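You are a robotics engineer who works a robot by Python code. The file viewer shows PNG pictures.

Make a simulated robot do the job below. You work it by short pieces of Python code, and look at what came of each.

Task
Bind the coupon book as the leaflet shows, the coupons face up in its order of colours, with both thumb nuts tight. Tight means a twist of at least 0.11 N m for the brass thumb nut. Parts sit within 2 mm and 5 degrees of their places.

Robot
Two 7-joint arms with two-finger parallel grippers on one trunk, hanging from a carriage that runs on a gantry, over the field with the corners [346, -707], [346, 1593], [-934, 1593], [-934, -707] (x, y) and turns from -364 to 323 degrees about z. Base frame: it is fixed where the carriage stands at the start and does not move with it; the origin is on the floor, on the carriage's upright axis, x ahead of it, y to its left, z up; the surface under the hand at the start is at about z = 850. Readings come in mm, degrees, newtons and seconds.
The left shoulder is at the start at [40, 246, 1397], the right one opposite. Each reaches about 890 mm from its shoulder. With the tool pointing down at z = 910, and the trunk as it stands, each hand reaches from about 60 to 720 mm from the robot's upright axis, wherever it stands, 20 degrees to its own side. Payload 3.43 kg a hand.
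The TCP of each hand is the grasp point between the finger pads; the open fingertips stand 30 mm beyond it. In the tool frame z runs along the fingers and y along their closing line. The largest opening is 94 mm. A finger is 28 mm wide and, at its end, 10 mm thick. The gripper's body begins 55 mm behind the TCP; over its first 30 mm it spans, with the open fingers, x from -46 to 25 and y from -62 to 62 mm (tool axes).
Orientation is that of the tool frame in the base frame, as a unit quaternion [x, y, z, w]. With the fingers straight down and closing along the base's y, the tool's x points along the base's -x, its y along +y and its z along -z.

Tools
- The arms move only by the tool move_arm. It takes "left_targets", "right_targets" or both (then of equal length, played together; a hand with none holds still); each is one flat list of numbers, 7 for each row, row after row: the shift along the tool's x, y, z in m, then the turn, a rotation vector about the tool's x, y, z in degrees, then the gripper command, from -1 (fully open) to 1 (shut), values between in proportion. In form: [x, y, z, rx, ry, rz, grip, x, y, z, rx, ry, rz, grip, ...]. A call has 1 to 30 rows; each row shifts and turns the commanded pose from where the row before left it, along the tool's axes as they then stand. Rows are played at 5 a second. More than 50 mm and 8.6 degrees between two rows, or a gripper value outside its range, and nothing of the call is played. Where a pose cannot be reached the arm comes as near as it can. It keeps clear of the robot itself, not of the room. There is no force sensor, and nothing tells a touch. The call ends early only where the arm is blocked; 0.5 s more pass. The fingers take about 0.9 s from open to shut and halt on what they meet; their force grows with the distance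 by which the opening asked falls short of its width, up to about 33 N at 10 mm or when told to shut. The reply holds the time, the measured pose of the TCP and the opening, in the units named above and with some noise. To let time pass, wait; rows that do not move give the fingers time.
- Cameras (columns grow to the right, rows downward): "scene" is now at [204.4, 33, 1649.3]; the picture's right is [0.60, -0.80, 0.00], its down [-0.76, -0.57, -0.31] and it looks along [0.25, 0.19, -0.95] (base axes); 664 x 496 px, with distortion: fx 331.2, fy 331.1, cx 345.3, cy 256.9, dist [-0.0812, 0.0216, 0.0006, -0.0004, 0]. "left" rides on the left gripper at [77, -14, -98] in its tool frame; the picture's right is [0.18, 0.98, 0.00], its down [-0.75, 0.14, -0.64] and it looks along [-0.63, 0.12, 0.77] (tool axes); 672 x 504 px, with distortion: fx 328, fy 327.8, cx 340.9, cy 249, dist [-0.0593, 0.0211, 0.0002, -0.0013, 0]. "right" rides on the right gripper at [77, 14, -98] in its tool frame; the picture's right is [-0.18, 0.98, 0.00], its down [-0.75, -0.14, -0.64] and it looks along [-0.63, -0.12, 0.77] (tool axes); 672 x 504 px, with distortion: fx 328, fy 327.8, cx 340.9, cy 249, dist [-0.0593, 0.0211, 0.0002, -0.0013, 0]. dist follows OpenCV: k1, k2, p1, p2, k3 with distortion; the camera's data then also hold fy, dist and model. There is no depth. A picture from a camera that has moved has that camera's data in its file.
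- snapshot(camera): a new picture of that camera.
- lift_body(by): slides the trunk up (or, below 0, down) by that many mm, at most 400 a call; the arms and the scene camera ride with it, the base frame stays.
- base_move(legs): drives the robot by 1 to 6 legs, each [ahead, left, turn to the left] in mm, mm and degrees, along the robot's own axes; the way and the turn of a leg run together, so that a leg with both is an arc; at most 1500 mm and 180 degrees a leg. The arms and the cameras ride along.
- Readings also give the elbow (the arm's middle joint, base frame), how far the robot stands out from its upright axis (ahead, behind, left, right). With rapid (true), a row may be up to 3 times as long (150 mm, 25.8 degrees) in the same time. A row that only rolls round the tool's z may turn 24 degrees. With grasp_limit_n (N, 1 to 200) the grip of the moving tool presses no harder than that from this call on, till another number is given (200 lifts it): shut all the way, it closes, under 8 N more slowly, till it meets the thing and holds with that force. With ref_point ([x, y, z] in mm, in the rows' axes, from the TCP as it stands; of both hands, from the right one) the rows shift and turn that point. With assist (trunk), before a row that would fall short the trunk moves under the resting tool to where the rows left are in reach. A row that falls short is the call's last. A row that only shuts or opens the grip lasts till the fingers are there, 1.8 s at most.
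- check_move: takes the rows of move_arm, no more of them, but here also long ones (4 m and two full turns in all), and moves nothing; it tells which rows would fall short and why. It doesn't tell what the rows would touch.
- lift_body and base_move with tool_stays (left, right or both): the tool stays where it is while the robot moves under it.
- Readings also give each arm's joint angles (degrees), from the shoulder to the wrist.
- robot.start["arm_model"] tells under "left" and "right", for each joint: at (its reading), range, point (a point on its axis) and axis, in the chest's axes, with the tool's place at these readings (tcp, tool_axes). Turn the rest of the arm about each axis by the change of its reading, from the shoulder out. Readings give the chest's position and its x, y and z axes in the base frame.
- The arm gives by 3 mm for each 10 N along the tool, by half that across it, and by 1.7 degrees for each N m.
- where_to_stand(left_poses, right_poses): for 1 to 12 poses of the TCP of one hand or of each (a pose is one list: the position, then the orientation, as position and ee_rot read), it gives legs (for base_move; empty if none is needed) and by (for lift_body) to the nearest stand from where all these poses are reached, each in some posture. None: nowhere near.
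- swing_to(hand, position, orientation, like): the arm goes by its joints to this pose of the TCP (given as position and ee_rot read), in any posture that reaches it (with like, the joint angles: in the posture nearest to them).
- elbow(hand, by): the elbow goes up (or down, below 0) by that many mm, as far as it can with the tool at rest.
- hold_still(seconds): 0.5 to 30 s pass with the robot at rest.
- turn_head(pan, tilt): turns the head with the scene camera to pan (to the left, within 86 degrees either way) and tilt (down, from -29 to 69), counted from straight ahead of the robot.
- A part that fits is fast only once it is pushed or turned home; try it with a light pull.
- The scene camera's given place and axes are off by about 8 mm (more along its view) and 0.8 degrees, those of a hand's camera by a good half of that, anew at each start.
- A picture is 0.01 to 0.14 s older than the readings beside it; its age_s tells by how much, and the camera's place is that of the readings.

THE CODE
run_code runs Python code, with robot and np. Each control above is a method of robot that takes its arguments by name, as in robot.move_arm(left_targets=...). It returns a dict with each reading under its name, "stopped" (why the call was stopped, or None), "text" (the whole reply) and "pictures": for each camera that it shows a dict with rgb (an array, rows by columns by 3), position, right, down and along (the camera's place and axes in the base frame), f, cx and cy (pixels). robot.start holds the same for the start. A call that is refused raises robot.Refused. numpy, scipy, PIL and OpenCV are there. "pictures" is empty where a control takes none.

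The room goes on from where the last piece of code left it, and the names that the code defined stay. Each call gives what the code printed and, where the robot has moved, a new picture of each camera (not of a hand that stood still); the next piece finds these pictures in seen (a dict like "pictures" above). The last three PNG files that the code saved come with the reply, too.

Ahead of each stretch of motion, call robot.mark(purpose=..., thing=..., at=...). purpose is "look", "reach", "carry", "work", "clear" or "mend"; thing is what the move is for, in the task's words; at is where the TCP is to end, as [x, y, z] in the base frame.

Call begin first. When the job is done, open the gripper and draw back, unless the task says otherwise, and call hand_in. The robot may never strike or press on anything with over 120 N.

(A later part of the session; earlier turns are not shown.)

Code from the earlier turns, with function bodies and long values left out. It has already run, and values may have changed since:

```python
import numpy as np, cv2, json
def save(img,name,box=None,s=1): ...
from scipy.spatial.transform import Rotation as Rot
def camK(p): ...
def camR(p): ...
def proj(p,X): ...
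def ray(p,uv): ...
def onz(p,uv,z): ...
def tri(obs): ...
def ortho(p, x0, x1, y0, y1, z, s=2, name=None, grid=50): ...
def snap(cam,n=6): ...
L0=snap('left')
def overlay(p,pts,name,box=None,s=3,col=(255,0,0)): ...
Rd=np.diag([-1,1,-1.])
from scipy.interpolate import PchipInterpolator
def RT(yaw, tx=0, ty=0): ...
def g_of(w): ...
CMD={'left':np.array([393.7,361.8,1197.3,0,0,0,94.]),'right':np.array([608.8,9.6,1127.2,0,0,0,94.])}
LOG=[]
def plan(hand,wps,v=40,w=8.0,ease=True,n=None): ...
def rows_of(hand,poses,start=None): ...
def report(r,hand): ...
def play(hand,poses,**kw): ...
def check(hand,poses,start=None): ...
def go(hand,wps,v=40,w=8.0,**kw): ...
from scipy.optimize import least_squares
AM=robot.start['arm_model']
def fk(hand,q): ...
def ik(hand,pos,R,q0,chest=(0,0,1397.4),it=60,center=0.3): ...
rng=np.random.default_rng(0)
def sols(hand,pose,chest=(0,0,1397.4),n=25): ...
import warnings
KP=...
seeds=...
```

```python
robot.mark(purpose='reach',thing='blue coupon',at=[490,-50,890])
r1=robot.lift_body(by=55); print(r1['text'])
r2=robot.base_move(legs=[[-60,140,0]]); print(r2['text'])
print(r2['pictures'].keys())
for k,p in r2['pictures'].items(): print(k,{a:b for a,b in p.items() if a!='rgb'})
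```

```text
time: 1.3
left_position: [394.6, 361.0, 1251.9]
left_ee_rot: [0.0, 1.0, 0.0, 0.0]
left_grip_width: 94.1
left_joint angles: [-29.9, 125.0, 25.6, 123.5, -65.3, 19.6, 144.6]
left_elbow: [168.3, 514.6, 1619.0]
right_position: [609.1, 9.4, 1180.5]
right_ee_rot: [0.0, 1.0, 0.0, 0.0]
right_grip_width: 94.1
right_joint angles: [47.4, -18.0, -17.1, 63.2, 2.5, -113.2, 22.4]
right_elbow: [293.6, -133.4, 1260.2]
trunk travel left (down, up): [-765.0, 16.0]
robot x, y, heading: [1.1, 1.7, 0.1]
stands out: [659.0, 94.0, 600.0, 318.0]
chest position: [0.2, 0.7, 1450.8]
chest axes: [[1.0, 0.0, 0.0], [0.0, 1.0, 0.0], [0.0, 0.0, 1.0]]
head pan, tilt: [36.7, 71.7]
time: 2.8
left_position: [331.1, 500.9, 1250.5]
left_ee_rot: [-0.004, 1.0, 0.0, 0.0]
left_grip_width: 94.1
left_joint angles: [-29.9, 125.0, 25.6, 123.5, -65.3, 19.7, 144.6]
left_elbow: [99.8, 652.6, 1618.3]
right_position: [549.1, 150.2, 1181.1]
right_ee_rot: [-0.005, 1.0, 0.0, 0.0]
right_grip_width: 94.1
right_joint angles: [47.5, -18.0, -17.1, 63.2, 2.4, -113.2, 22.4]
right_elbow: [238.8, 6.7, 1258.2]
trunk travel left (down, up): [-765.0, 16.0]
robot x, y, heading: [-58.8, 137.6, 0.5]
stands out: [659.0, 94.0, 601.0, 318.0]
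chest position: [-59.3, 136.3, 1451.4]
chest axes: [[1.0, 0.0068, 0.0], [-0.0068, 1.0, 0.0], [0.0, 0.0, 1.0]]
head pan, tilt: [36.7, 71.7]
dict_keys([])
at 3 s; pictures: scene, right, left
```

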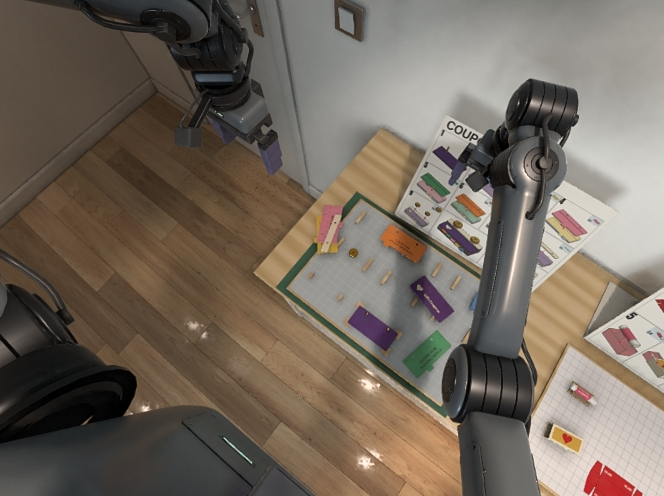

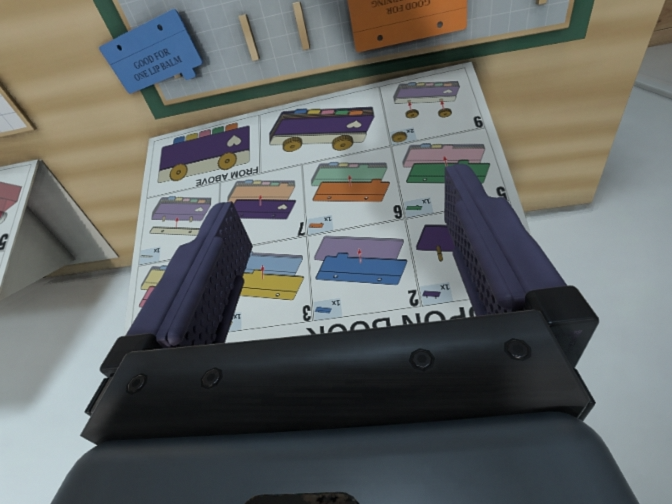

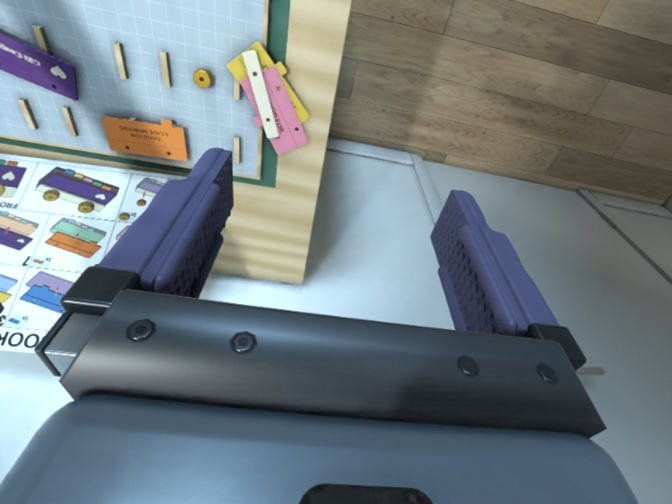

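```python
S1=snap('scene',4);L1=snap('left',4);R1=snap('right',4)
for p in (L1,R1,seen['left'],seen['right']): print(p['position'],p['right'].tolist(),p['down'].tolist(),p['along'].tolist())
CMD['right']=np.array([548.9,150.3,1181.2,0.45,0,0,94]);CMD['left']=np.array([331.3,500.9,1251.0,0.45,0,0,94])
pl=plan('right',[[520,70,1070,-35,0,0,94],[490,-40,1010,-88,0,0,94]])
print(len(pl));check('right',list(pl)+[[490,-50,890,-88,0,0,94],[490,-50,960,-88,0,0,94],[375,60,960,0,0,0,94],[260,170,960,90,0,0,94],[260,170,890,90,0,0,94]])
ortho(R1,350,650,-200,350,850,2.5,'a.png')
ortho(L1,280,650,0,550,850,2.5,'b.png')
```

```text
[ 255.6  486.3 1349.3] [-0.192, 0.9814, -0.0008] [0.7519, 0.1476, 0.6425] [0.6307, 0.1228, -0.7662]
[ 471.7  165.4 1278.9] [0.1769, 0.9842, -0.0015] [0.7546, -0.1346, 0.6423] [0.632, -0.1148, -0.7664]
[ 255.6  486.3 1349.3] [-0.192, 0.9814, -0.0008] [0.7519, 0.1476, 0.6425] [0.6307, 0.1228, -0.7662]
[ 471.7  165.4 1278.9] [0.1769, 0.9842, -0.0015] [0.7546, -0.1346, 0.6423] [0.632, -0.1148, -0.7664]
13
right hand would fall short: row 17 (row 17: the arm would meet the robot's body; short by 73.0 mm and 42.0 degrees; another posture of the arm reaches the last pose; with assist the robot looks for a place from which the rows are in reach)
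at 3 s; pictures: scene, a.png, b.png
```

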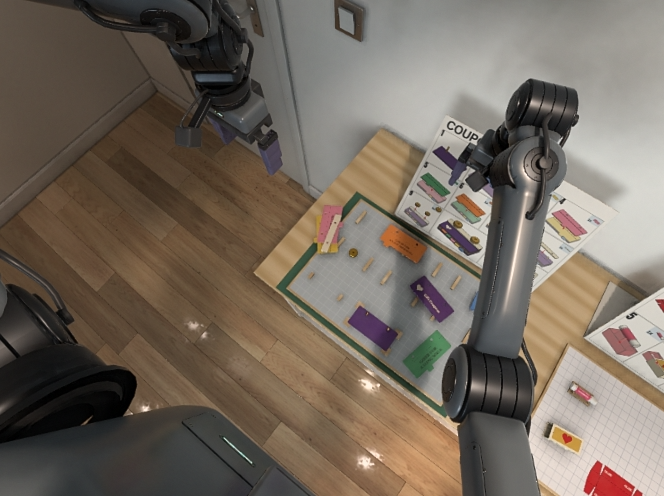

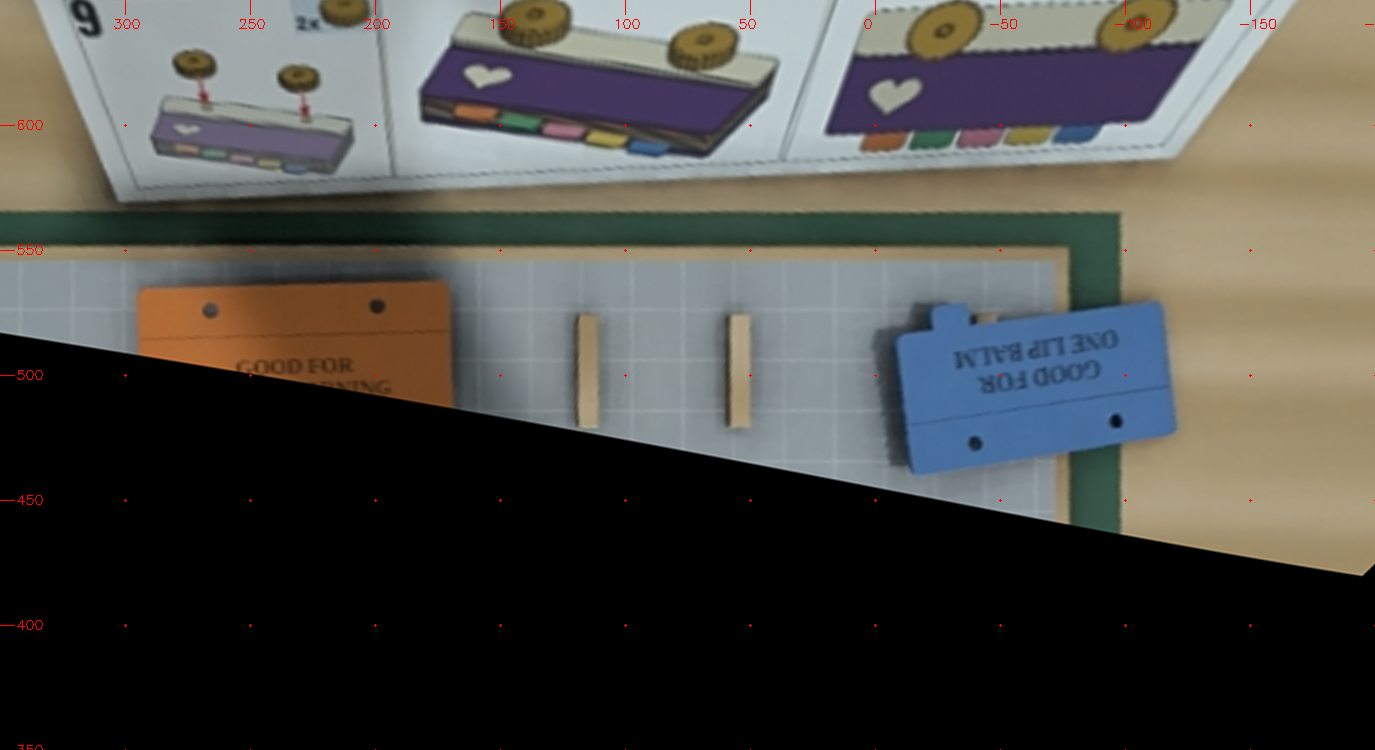

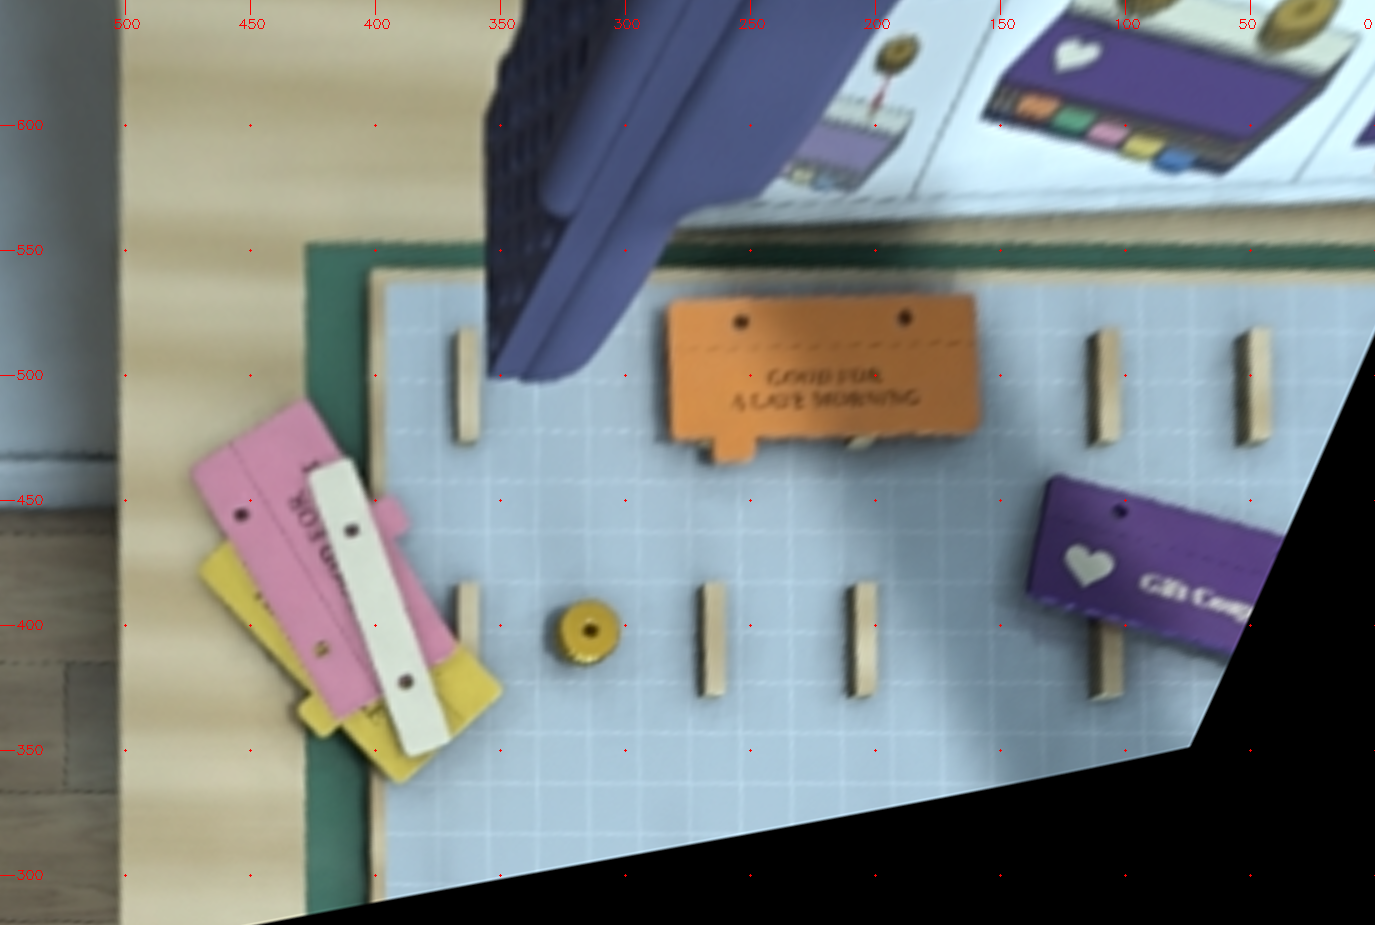

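```python
def check(hand,poses,start=None):
    r=robot.check_move(**{hand+'_targets':[float(a) for a in rows_of(hand,np.array(poses,float),start).ravel()]})
    print(r['text']); return r
pre=[[520,70,1070,-35,0,0,94],[490,-40,1010,-88,0,0,94],[490,-50,890,-88,0,0,94],[490,-50,960,-88,0,0,94]]
for end in ([260,170,930],[300,170,930],[340,170,930],[260,120,930],[300,120,930],[260,70,930]):
    a=np.array(pre[-1]);b=np.array(end+[90,0,0,94])
    print(end,end=' ');check('right',pre+[a+(b-a)*u for u in np.linspace(0,1,21)[1:]]+[b-[0,0,45,0,0,0,0]])
```

```text
[260, 170, 930] every row is in reach
[300, 170, 930] every row is in reach
[340, 170, 930] every row is in reach
[260, 120, 930] every row is in reach
[300, 120, 930] every row is in reach
[260, 70, 930] every row is in reach
at 3 s; pictures: scene
```

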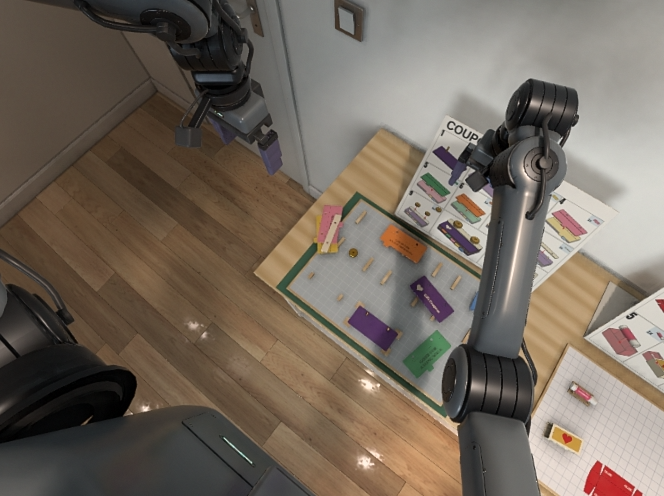

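```python
robot.mark(purpose='reach',thing='blue coupon',at=[492,-55,890])
r=go('right',[[487,15,1030,-70,0,0,84]])
print(r['pictures'].keys())
R2=snap('right',4); print(R2['position'])
ortho(R2,350,650,-200,200,850,3,'a.png')
```

```text
right t 5.6 stopped None pos [ 484.6   14.8 1033.9] err [-2.4 -0.2  3.9] rerr [-0.03  0.16  0.21] grip 83.9 J [25.3, -1.4, -23.0, 81.0, 30.4, -107.2, 62.9] elbow [152.2, -83.4, 1156.5]
dict_keys([])
[ 472.    92.4 1131.9]
at 6 s; pictures: scene, right, a.png
```

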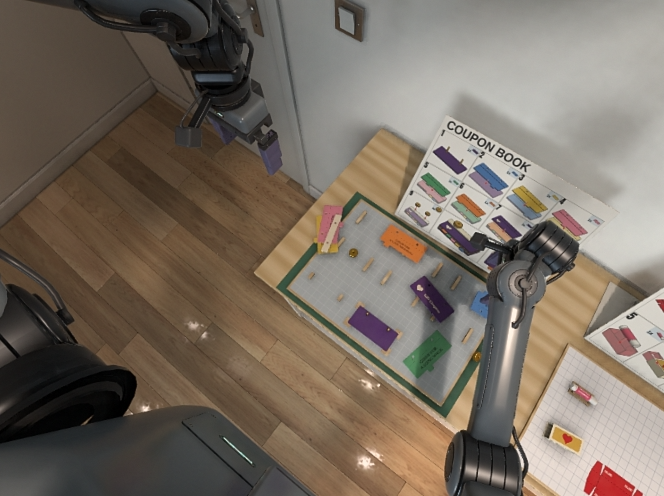

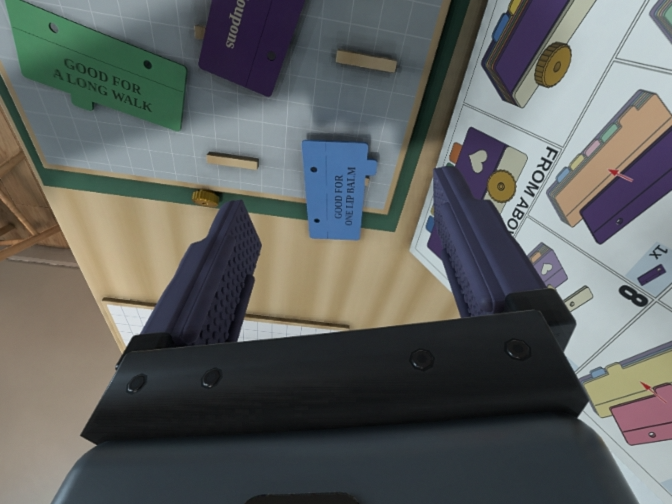

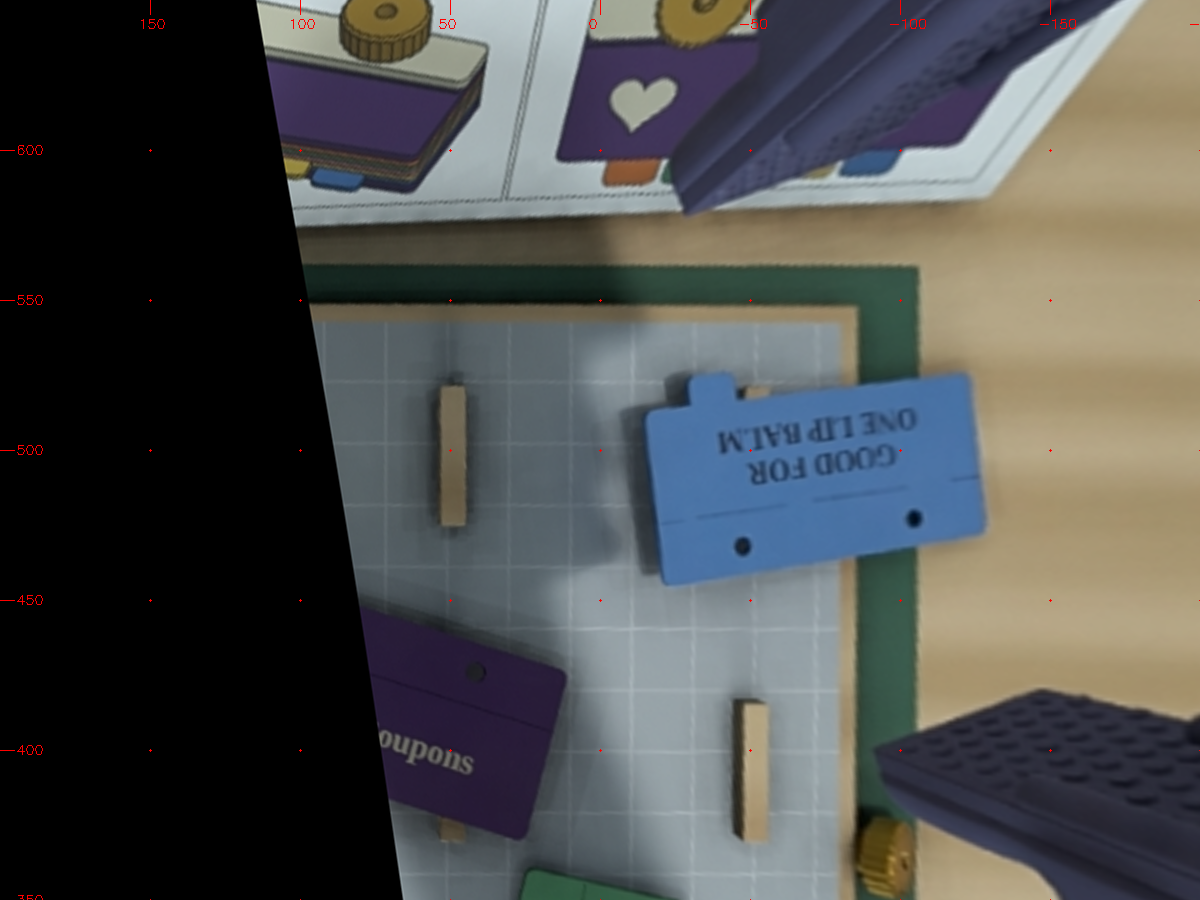

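```python
from scipy import ndimage as ndi
def nominal(hand):
    s=1 if hand=='right' else -1
    a=np.radians(10.6)*s;t=np.radians(40)
    al=np.array([-np.sin(t)*np.cos(a),-np.sin(t)*np.sin(a),np.cos(t)]);rt=np.array([-np.sin(a),np.cos(a),0]);dn=np.cross(al,rt)
    return np.array([77,14.3*s,-98.]),np.array([rt,dn,al])
def withpose(p,pos,Rc):
    q=dict(p);q['position']=np.array(pos);q['right'],q['down'],q['along']=Rc;return q
def orth(R):
    u,s,vt=np.linalg.svd(R);return u@vt
def gridphase(p,z,box):
    x0,x1,y0,y1=box;s=4
    im=ortho(p,x0,x1,y0,y1,z,s).astype(float).mean(2)
    hp=im-ndi.median_filter(im,15)
    hp=np.clip(hp,-6,12)
    px=np.median(hp,axis=1);py=np.median(hp,axis=0)
    from scipy.signal import find_peaks
    ix=find_peaks(ndi.gaussian_filter1d(px,1.5),height=1.0,distance=40)[0];iy=find_peaks(ndi.gaussian_filter1d(py,1.5),height=1.0,distance=40)[0]
    print('x',x1-(ix+.5)/s);print('y',y1-(iy+.5)/s)
gridphase(L0,855,(365,470,140,300));gridphase(L1,855,(320,470,150,340));gridphase(R2,855,(370,540,-70,20));gridphase(R1,855,(490,540,0,160))
save(R2['rgb'],'a.png',(150,100,450,260),5)
```

```text
x [455.88 436.12 416.12 396.12 376.38]
y [295.88 275.88 255.88 235.88 215.62 195.62 175.88 156.38]
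x [455.12 435.38 415.62 395.62 375.62 355.62 335.62]
y [336.62 316.12 296.38 256.12 236.12 196.12 176.38 156.88]
x [521.62 440.88 420.88 400.88 380.62]
y [ 11.38  -8.88 -28.88]
x [525.62 505.38]
y [158.38 138.12 117.62  97.88  77.88  57.62  37.62  17.88]
at 6 s; pictures: a.png
```

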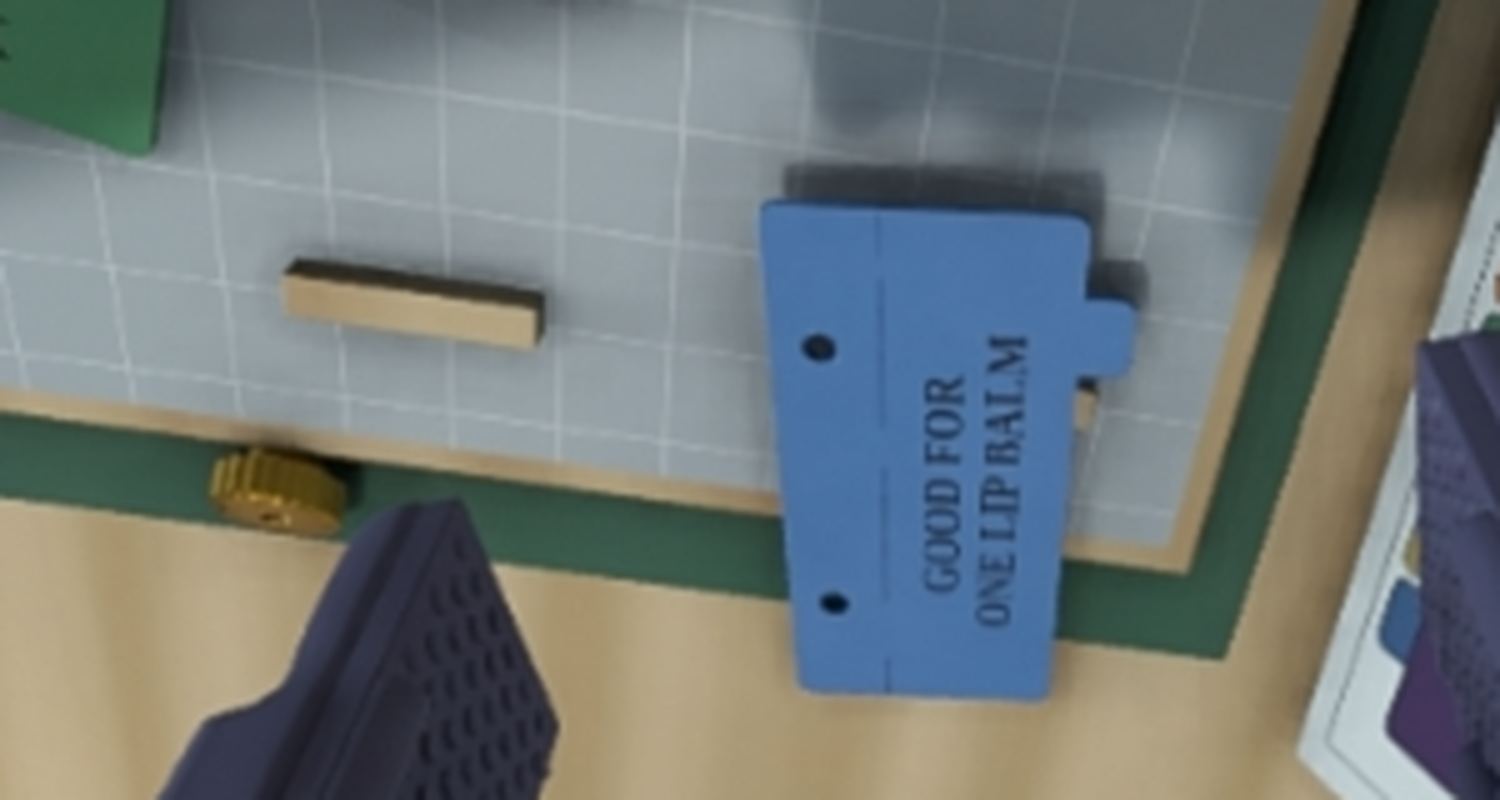

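```python
GX=np.arange(236,520,20.);GY=np.arange(-64,380,20.);ZB=854.
def samp(img,uv,order=1):
    return ndi.map_coordinates(img,[uv[...,1],uv[...,0]],order=order,mode='constant',cval=np.nan)
def gridmeas(p,rad=4.0):
    rgb=p['rgb'].astype(float);g=ndi.spline_filter(rgb.mean(2),3)
    sat=(rgb[...,0]-rgb[...,2])/(rgb.sum(2)/3+1); gm=(rgb[...,1]-(rgb[...,0]+rgb[...,2])/2)/(rgb.sum(2)/3+1)
    segs=[(0,x,y) for x in GX for y in np.r_[GY-10,GY[-1]+10] if y>-70]+[(1,x,y) for y in GY for x in np.r_[GX-10,GX[-1]+10]]
    t=np.arange(-rad-2,rad+2.01,.2);a=np.linspace(-7,7,15);out=[]
    for k,x,y in segs:
        c=np.array([x,y,ZB]);v=c-p['position']
        if v@p['along']/np.linalg.norm(v)<.6 or np.linalg.norm(v)>620: continue
        n=np.eye(3)[k];d=np.eye(3)[1-k]
        X=c+t[:,None,None]*n+a[None,:,None]*d
        uv=proj(p,X.reshape(-1,3)).reshape(len(t),len(a),2)
        if uv[...,0].min()<2 or uv[...,0].max()>669 or uv[...,1].min()<2 or uv[...,1].max()>330: continue
        s_=samp(sat,uv);m_=samp(gm,uv)
        if s_.max()>0.03 or s_.min()<-.36 or m_.min()<-.03 or m_.max()>.09: continue
        I=ndi.map_coordinates(g,[uv[...,1],uv[...,0]],order=3,prefilter=False)
        pr=I.mean(1); pr=pr/pr.mean()
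        mmpx=(t[-1]-t[0])/np.linalg.norm(uv[-1,7]-uv[0,7])
        sg=max(.35,.7*mmpx)/.2
        d2=ndi.gaussian_filter1d(pr,sg,mode='nearest')-ndi.gaussian_filter1d(pr,sg*2.5,mode='nearest')
        i=np.argmax(d2[10:-10])+10
        if i in(10,len(t)-11) or d2[i]<.006: continue
        oth=np.abs(d2[np.abs(np.arange(len(t))-i)>5*sg]) 
        if len(oth) and oth.max()>.7*d2[i]: continue
        if -d2.min()>1.0*d2[i]: continue
        off=t[i]+.2*.5*(d2[i-1]-d2[i+1])/(d2[i-1]-2*d2[i]+d2[i+1])
        out.append(np.r_[k,c[k],proj(p,c+off*n)[0],mmpx,off])
    return np.array(out)
def pert(p,x):
    return withpose(p,p['position']+x[:3],orth(camR(p))@Rot.from_rotvec(x[3:6],degrees=True).as_matrix().T)
def gridres(p,M):
    X=onz(p,M[:,2:4],ZB);return (X[np.arange(len(M)),M[:,0].astype(int)]-M[:,1])/M[:,4]
def pnp(p,shift=(0,0,0),rads=(6,3,2),verbose=True):
    q=pert(p,np.r_[shift,0,0,0.])
    for rad in rads:
        M=gridmeas(q,rad)
        f=lambda x:np.r_[gridres(pert(q,x),M)/.12,x[:3]/8,x[3:]/1.]
        s=least_squares(f,np.zeros(6),loss='cauchy',f_scale=2 if rad<4 else 6);q=pert(q,s.x)
    r=gridres(q,M);ok=np.abs(r)<.45;q['M']=M[ok]
    sd=np.sqrt(np.diag(np.linalg.inv(s.jac.T@s.jac)))
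    if verbose: print('n',len(M),ok.sum(),'rms',r[ok].std().round(3),'dpos',q['position']-p['position'],'drot',Rot.from_matrix(camR(q).T@orth(camR(p))).as_rotvec(degrees=True),'sd',sd)
    return q
L0g=pnp(L0);L1g=pnp(L1);R1g=pnp(R1,(-9,-2,0));R2g=pnp(R2,(-5,5,0))
```

```text
n 184 182 rms 0.133 dpos [-5.92  0.16 -1.92] drot [-0.01 -0.73  0.05] sd [0.43 0.22 0.24 0.03 0.06 0.01]
n 148 148 rms 0.13 dpos [-5.22  0.29 -2.46] drot [-0.06 -0.63  0.02] sd [0.59 0.41 0.45 0.05 0.07 0.02]
n 46 46 rms 0.118 dpos [-8.76  1.15 -2.57] drot [-0.43  0.08 -0.05] sd [1.59 0.4  0.22 0.05 0.22 0.01]
n 101 101 rms 0.071 dpos [-3.21  5.05 -3.85] drot [-0.22  0.44  0.05] sd [0.14 0.27 0.16 0.06 0.03 0.01]
at 6 s; pictures: none, as the robot has not moved
```

```python
ortho(R2g,210,370,-40,80,856,7,'a.png',10)
ortho(R1g,440,545,-130,10,862,8,'b.png',10)
ortho(R2g,440,545,-130,10,862,8,'c.png',10)
```

```text
at 6 s; pictures: a.png, b.png, c.png
```

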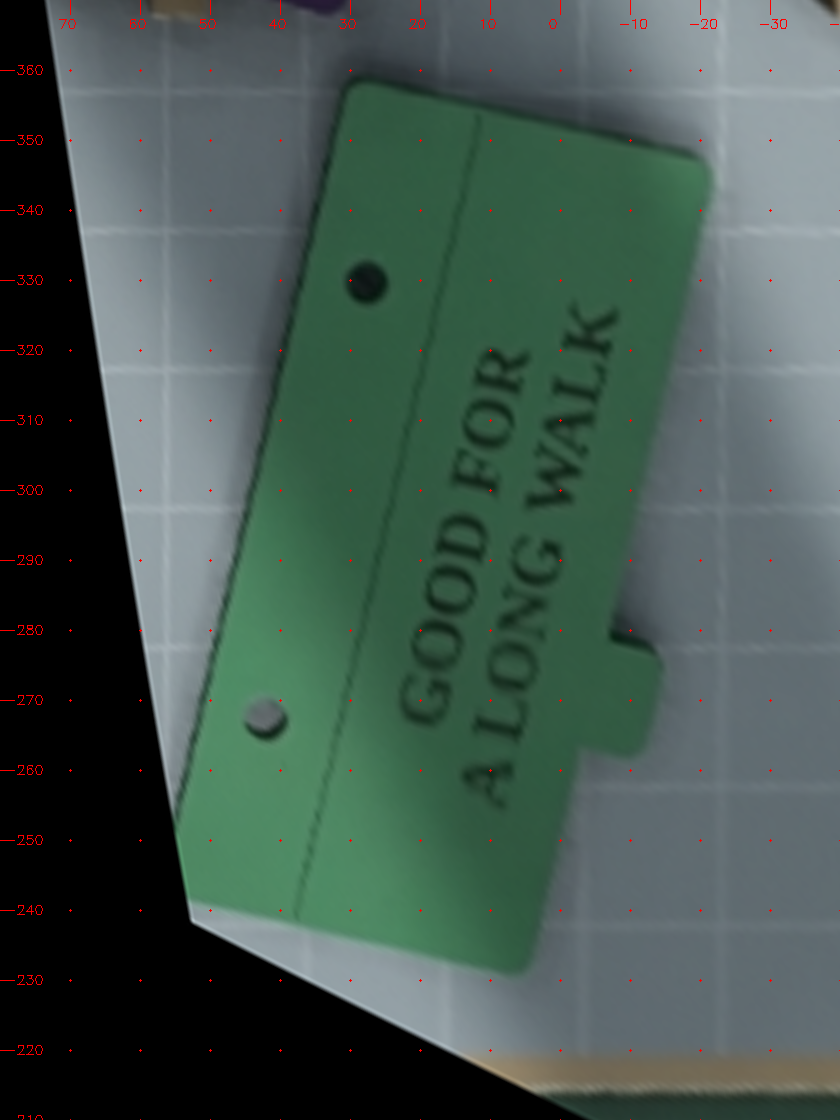

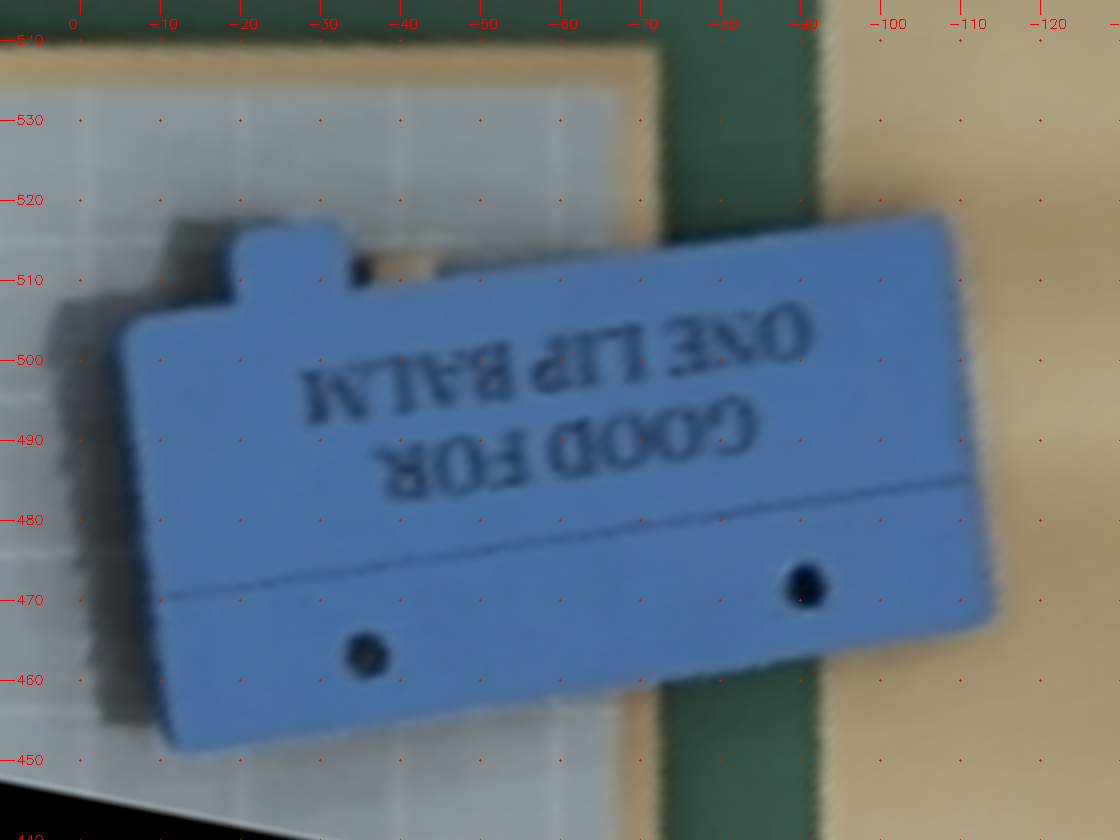

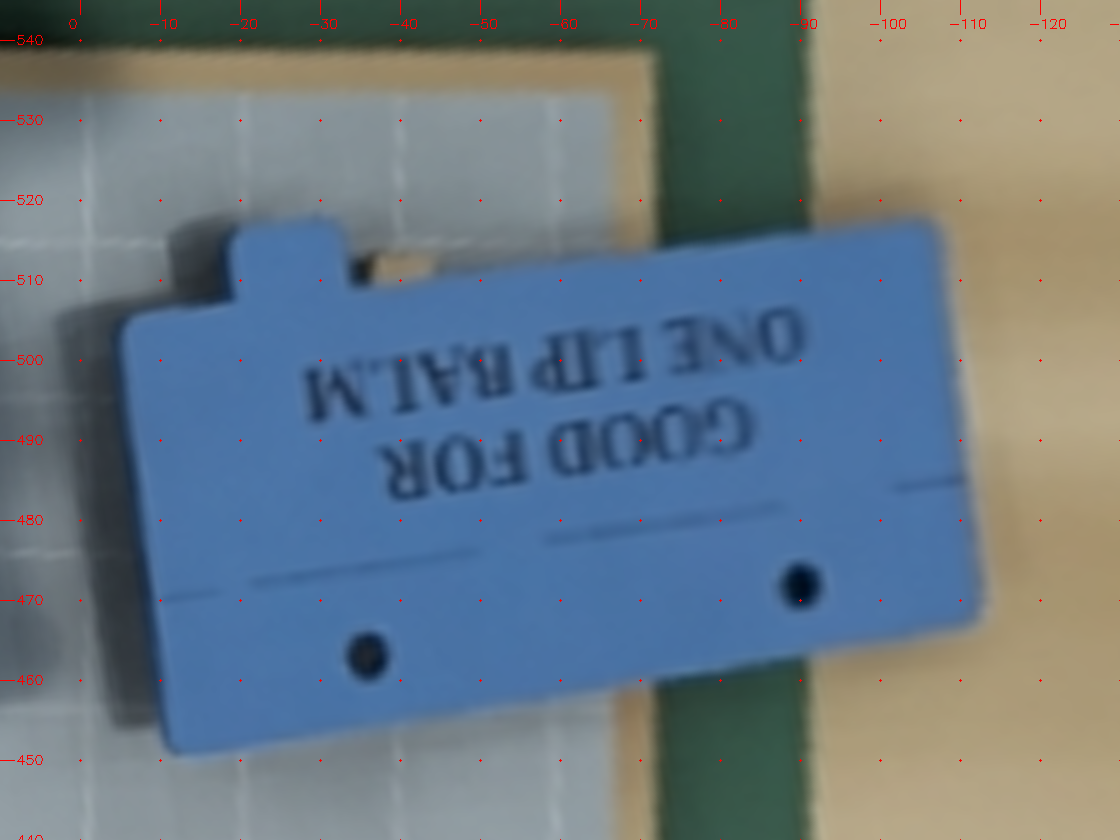

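```python
DIM=dict(L=118.,W=53.,hs=32.,hv=17.5,hr=3.)
TAB=dict(blue=36.,yellow=18.,pink=0.,green=-18.,orange=-36.,cover=None,back=None,strip=None)
def PR(az,pitch=0,roll=0):
    # part axes (columns u,v,w): az = azimuth of u; pitch about v, roll about u
    return Rot.from_euler('ZYX',[az,pitch,roll],degrees=True).as_matrix()
def model(name,D):
    L,W=D['L']/2,D['W']/2;pts=[]
    for u in np.linspace(-L+5,L-5,28):
        pts.append((u,W,0,1,0))
        if TAB[name] is None or abs(u-TAB[name])>11: pts.append((u,-W,0,-1,0))
    for v in np.linspace(-W+4,W-4,12 if W>15 else 4):
        pts+= [(L,v,1,0,1),(-L,v,-1,0,1)]
    for s in(-1,1):
        for a in np.linspace(0,2*np.pi,14,endpoint=False):
            pts.append((s*D['hs']+D['hr']*np.cos(a),D['hv']+D['hr']*np.sin(a),-np.cos(a),-np.sin(a),2))
    return np.array(pts)
def toW(pose,uv,w=0):
    uv=np.atleast_2d(uv);return np.c_[uv[:,:2],np.full(len(uv),w)]@PR(*pose[3:6]).T+pose[:3]
def edgemeas(p,pose,name,D,rad=2.5,mask=None,col=None):
    m=model(name,D);rgb=p['rgb'].astype(float);out=[]
    sp=[ndi.spline_filter(rgb[...,c],3) for c in range(3)]
    c0=proj(p,toW(pose,m));c1=proj(p,toW(pose,m[:,:2]+.3*m[:,2:4]));ct=proj(p,toW(pose,m[:,:2]+.3*np.c_[-m[:,3],m[:,2]]))
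    tg=ct-c0;tg/=np.linalg.norm(tg,axis=1,keepdims=True);n=np.c_[tg[:,1],-tg[:,0]];sc=np.sum((c1-c0)*n,1)/.3;n*=np.sign(sc)[:,None];sc=np.abs(sc)
    ins=[]
    for i in range(len(m)):
        R_=max((rad if m[i,4]<2 else min(rad,2.2))*sc[i],1.6);t=np.arange(-R_-1.5,R_+1.5,.2)
        a=np.array([-1.,0,1])*(1 if m[i,4]<2 else .3)
        uv=c0[i]+t[:,None,None]*n[i]+a[None,:,None]*tg[i]
        if uv[...,0].min()<1 or uv[...,0].max()>670 or uv[...,1].min()<1 or uv[...,1].max()>335: continue
        if mask is not None and mask(m[i],c0[i]): continue
        pr=np.stack([ndi.map_coordinates(s_,[uv[...,1],uv[...,0]],order=3,prefilter=False).mean(1) for s_ in sp],1)
        gr=np.linalg.norm(ndi.gaussian_filter1d(pr,2,axis=0,order=1,mode='nearest'),axis=1)*5
        pk=[j for j in range(6,len(t)-6) if gr[j]>=gr[j-1] and gr[j]>gr[j+1] and gr[j]>max(4,.3*gr.max())]
        if not pk: continue
        j=pk[0];o=t[j]+.2*.5*(gr[j-1]-gr[j+1])/(gr[j-1]-2*gr[j]+gr[j+1])
        out.append(np.r_[i,c0[i]+o*n[i],n[i]]);ins.append(pr[max(j-9,0)])
    if not out: return np.zeros((0,5))
    out=np.array(out);ins=np.array(ins);ch=(ins+3)/(ins+3).sum(1,keepdims=True)
    ref=np.median(ch,0) if col is None else (np.array(col)+3.)/(np.array(col)+3.).sum()
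    return out[np.linalg.norm(ch-ref,axis=1)<.04]
def fitpart(ps,pose,name,D=None,free=(),prior=(20,20,20,20,20,20),rads=(4,2,1.2,1.0),mask=None,cols=None,verbose=True):
    D=dict(D or DIM);pose=np.array(pose,float);p0=pose.copy();prior=np.array(prior,float)
    for rad in rads:
        E=[edgemeas(p,pose,name,D,rad,mask,None if cols is None else cols[k]) for k,p in enumerate(ps)]
        def f(x,raw=False):
            d=dict(D);d.update(zip(free,x[6:]));m=model(name,d);r=[]
            for p,e in zip(ps,E):
                if len(e): r.append(np.sum((proj(p,toW(x,m[e[:,0].astype(int)]))-e[:,1:3])*e[:,3:5],1))
            r=np.concatenate(r)
            return r if raw else np.r_[r/.25,(x[:6]-p0)/prior]
        s=least_squares(f,np.r_[pose,[D[k] for k in free]],loss='cauchy',f_scale=1.5 if rad<1.5 else 5)
        pose=s.x[:6];D.update(zip(free,s.x[6:]))
    r=f(s.x,True)
    if verbose: print(name,pose,{k:round(D[k],2) for k in free},'n',[len(e) for e in E],'mad',np.median(np.abs(r)).round(2),'sd',np.sqrt(np.diag(np.linalg.pinv(s.jac.T@s.jac))))
    return (pose,D) if free else pose
def outline(pose,name,D=None):
    D=D or DIM;L,W=D['L']/2,D['W']/2
    pl=[toW(pose,np.array([[-L,-W],[L,-W],[L,W],[-L,W],[-L,-W]]).repeat(1,0))]
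    pl=[np.concatenate([np.linspace(a,b,8) for a,b in zip(pl[0][:-1],pl[0][1:])])]
    a=np.linspace(0,2*np.pi,25)
    for s in(-1,1): pl.append(toW(pose,np.c_[s*D['hs']+D['hr']*np.cos(a),D['hv']+D['hr']*np.sin(a)]))
    if TAB[name] is not None: t=TAB[name];pl.append(toW(pose,np.array([[t-8.3,-W],[t-8.3,-W-9],[t+8.3,-W-9],[t+8.3,-W]])))
    return pl
def show(p,polys,name,pad=25,s=None):
    uv=proj(p,np.concatenate(polys));b=[int(max(0,uv[:,0].min()-pad)),int(max(0,uv[:,1].min()-pad)),int(min(672,uv[:,0].max()+pad)),int(min(504,uv[:,1].max()+pad))]
    s=s or min(1100/(b[2]-b[0]),1000/(b[3]-b[1]),8)
    overlay(p,polys,name,tuple(b),s)
gp,D=fitpart([R2g],[295,18,856,-13,0,0],'green',free=('L','W','hs','hv','hr'),prior=(20,20,.01,20,.01,.01))
op,D2=fitpart([L0g,L1g,R1g],[498,226,862,-89,0,0],'orange',free=('L','W','hs','hv','hr'),prior=(20,20,20,20,.01,.01))
show(R2g,outline(gp,'green',D),'a.png');show(L0g,outline(op,'orange',D2),'b.png')
```

```text
green [294.34  17.18 856.   -13.05   0.    -0.  ] {'L': np.float64(119.46), 'W': np.float64(53.74), 'hs': np.float64(31.97), 'hv': np.float64(18.09), 'hr': np.float64(2.99)} n [99] mad 0.07 sd [0.03 0.03 0.01 0.05 0.01 0.01 0.08 0.06 0.06 0.06 0.04]
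orange [497.04 227.3  863.85 -88.57   0.     0.  ] {'L': np.float64(119.97), 'W': np.float64(54.48), 'hs': np.float64(32.01), 'hv': np.float64(18.12), 'hr': np.float64(2.73)} n [102, 101, 72] mad 0.1 sd [0.06 0.04 0.11 0.05 0.01 0.01 0.09 0.08 0.07 0.07 0.04]
at 6 s; pictures: a.png, b.png
```

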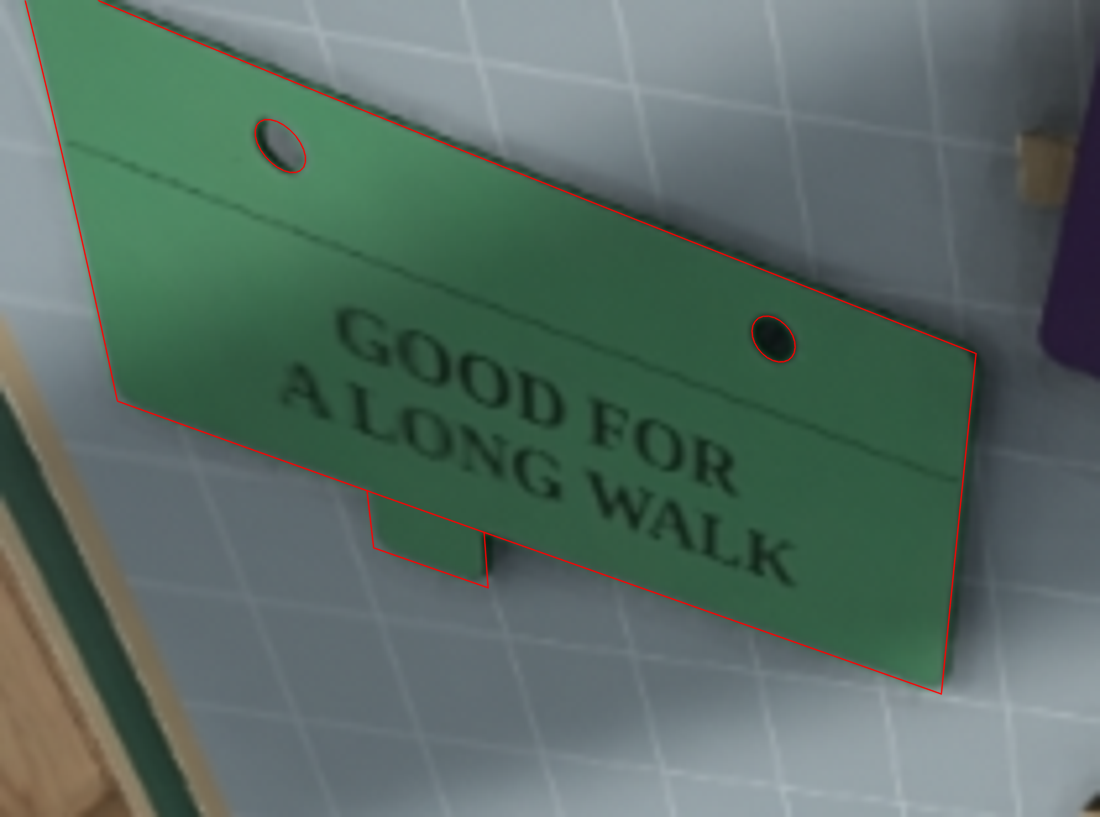

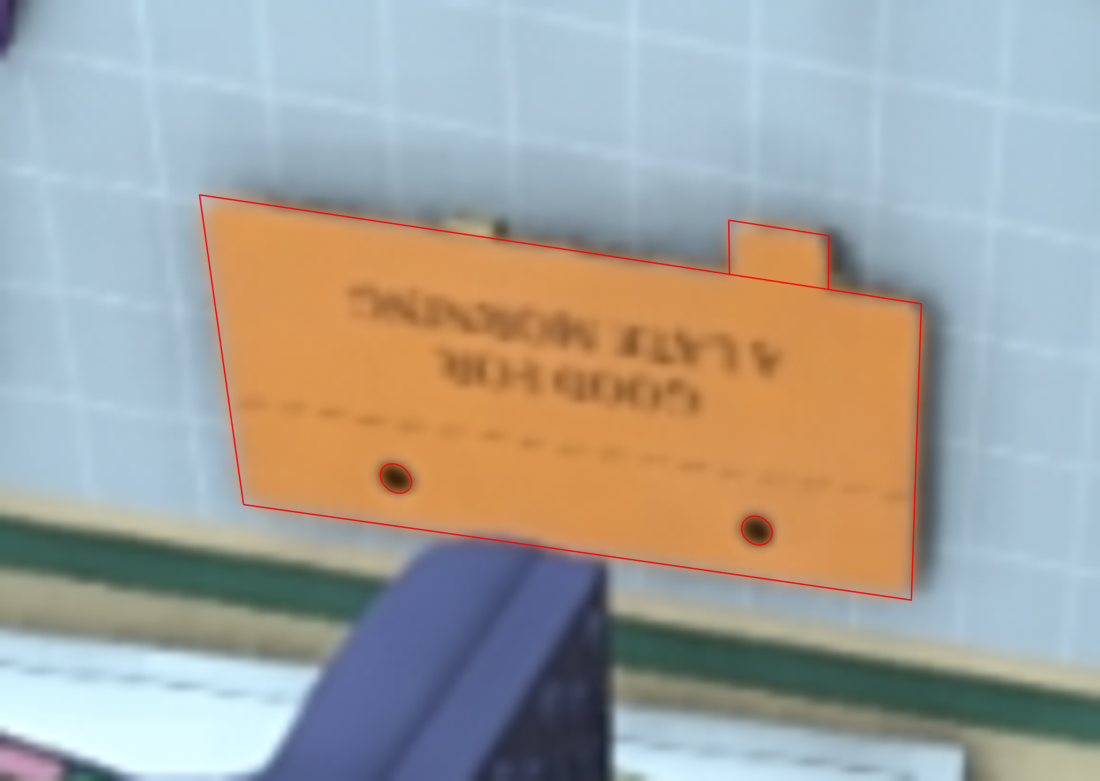

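```python
DIM=dict(L=119.8,W=54.,hs=32.,hv=18.,hr=3.)
gp=fitpart([R2g],gp,'green')
def init_from(p,uvs,mod,g):
    s=least_squares(lambda x:(proj(p,toW(x,np.array(mod,float)))-uvs).ravel(),np.array(g,float));return s.x
def o2uv(p,px,x1,y1,z,s): 
    px=np.array(px,float);return proj(p,np.c_[x1-(px[:,1]+.5)/s,y1-(px[:,0]+.5)/s,np.full(len(px),z)])
uv=o2uv(R2g,[[367,657],[800,585],[118,315],[938,215],[985,622],[168,757]],545,10,862,8)
bp=init_from(R2g,uv,[[32,18],[-32,18],[60,-27],[-60,-27],[-60,27],[60,27]],[485,-60,862,97,-10,0]);print(bp)
bp=fitpart([R1g,R2g],bp,'blue')
show(R2g,outline(bp,'blue'),'a.png')
cp=fitpart([L0g,L1g,R2g],[413,80,863,-105,0,0],'cover',rads=(6,4,2,1.2,1))
show(L0g,outline(cp,'cover'),'b.png');show(R2g,outline(cp,'cover'),'c.png')
print(toW(bp,np.array([[60,27],[60,-27],[-60,27],[-60,-27]])));print(toW(cp,np.array([[60,27],[60,-27],[-60,27],[-60,-27]])))
```

```text
green [293.69  16.89 854.95 -13.1    0.11   0.02] {} n [99] mad 0.08 sd [0.22 0.1  0.36 0.06 0.13 0.16]
[485.51 -62.67 859.87  97.94 -11.04  -1.83]
blue [485.41 -62.64 860.04  97.93 -11.    -1.25] {} n [102, 102] mad 0.12 sd [0.03 0.17 0.32 0.05 0.09 0.21]
cover [ 415.5    84.02  864.05 -106.86   -2.53   -8.41] {} n [95, 64, 52] mad 0.15 sd [0.05 0.06 0.13 0.07 0.09 0.24]
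[[ 450.54   -7.92  870.91]
 [ 504.04   -0.7   872.07]
 [ 466.79 -124.59  848.  ]
 [ 520.29 -117.37  849.16]]
[[423.62  18.74 862.75]
 [372.6   34.57 870.64]
 [458.4  133.47 857.46]
 [407.37 149.3  865.35]]
at 6 s; pictures: a.png, b.png, c.png
```

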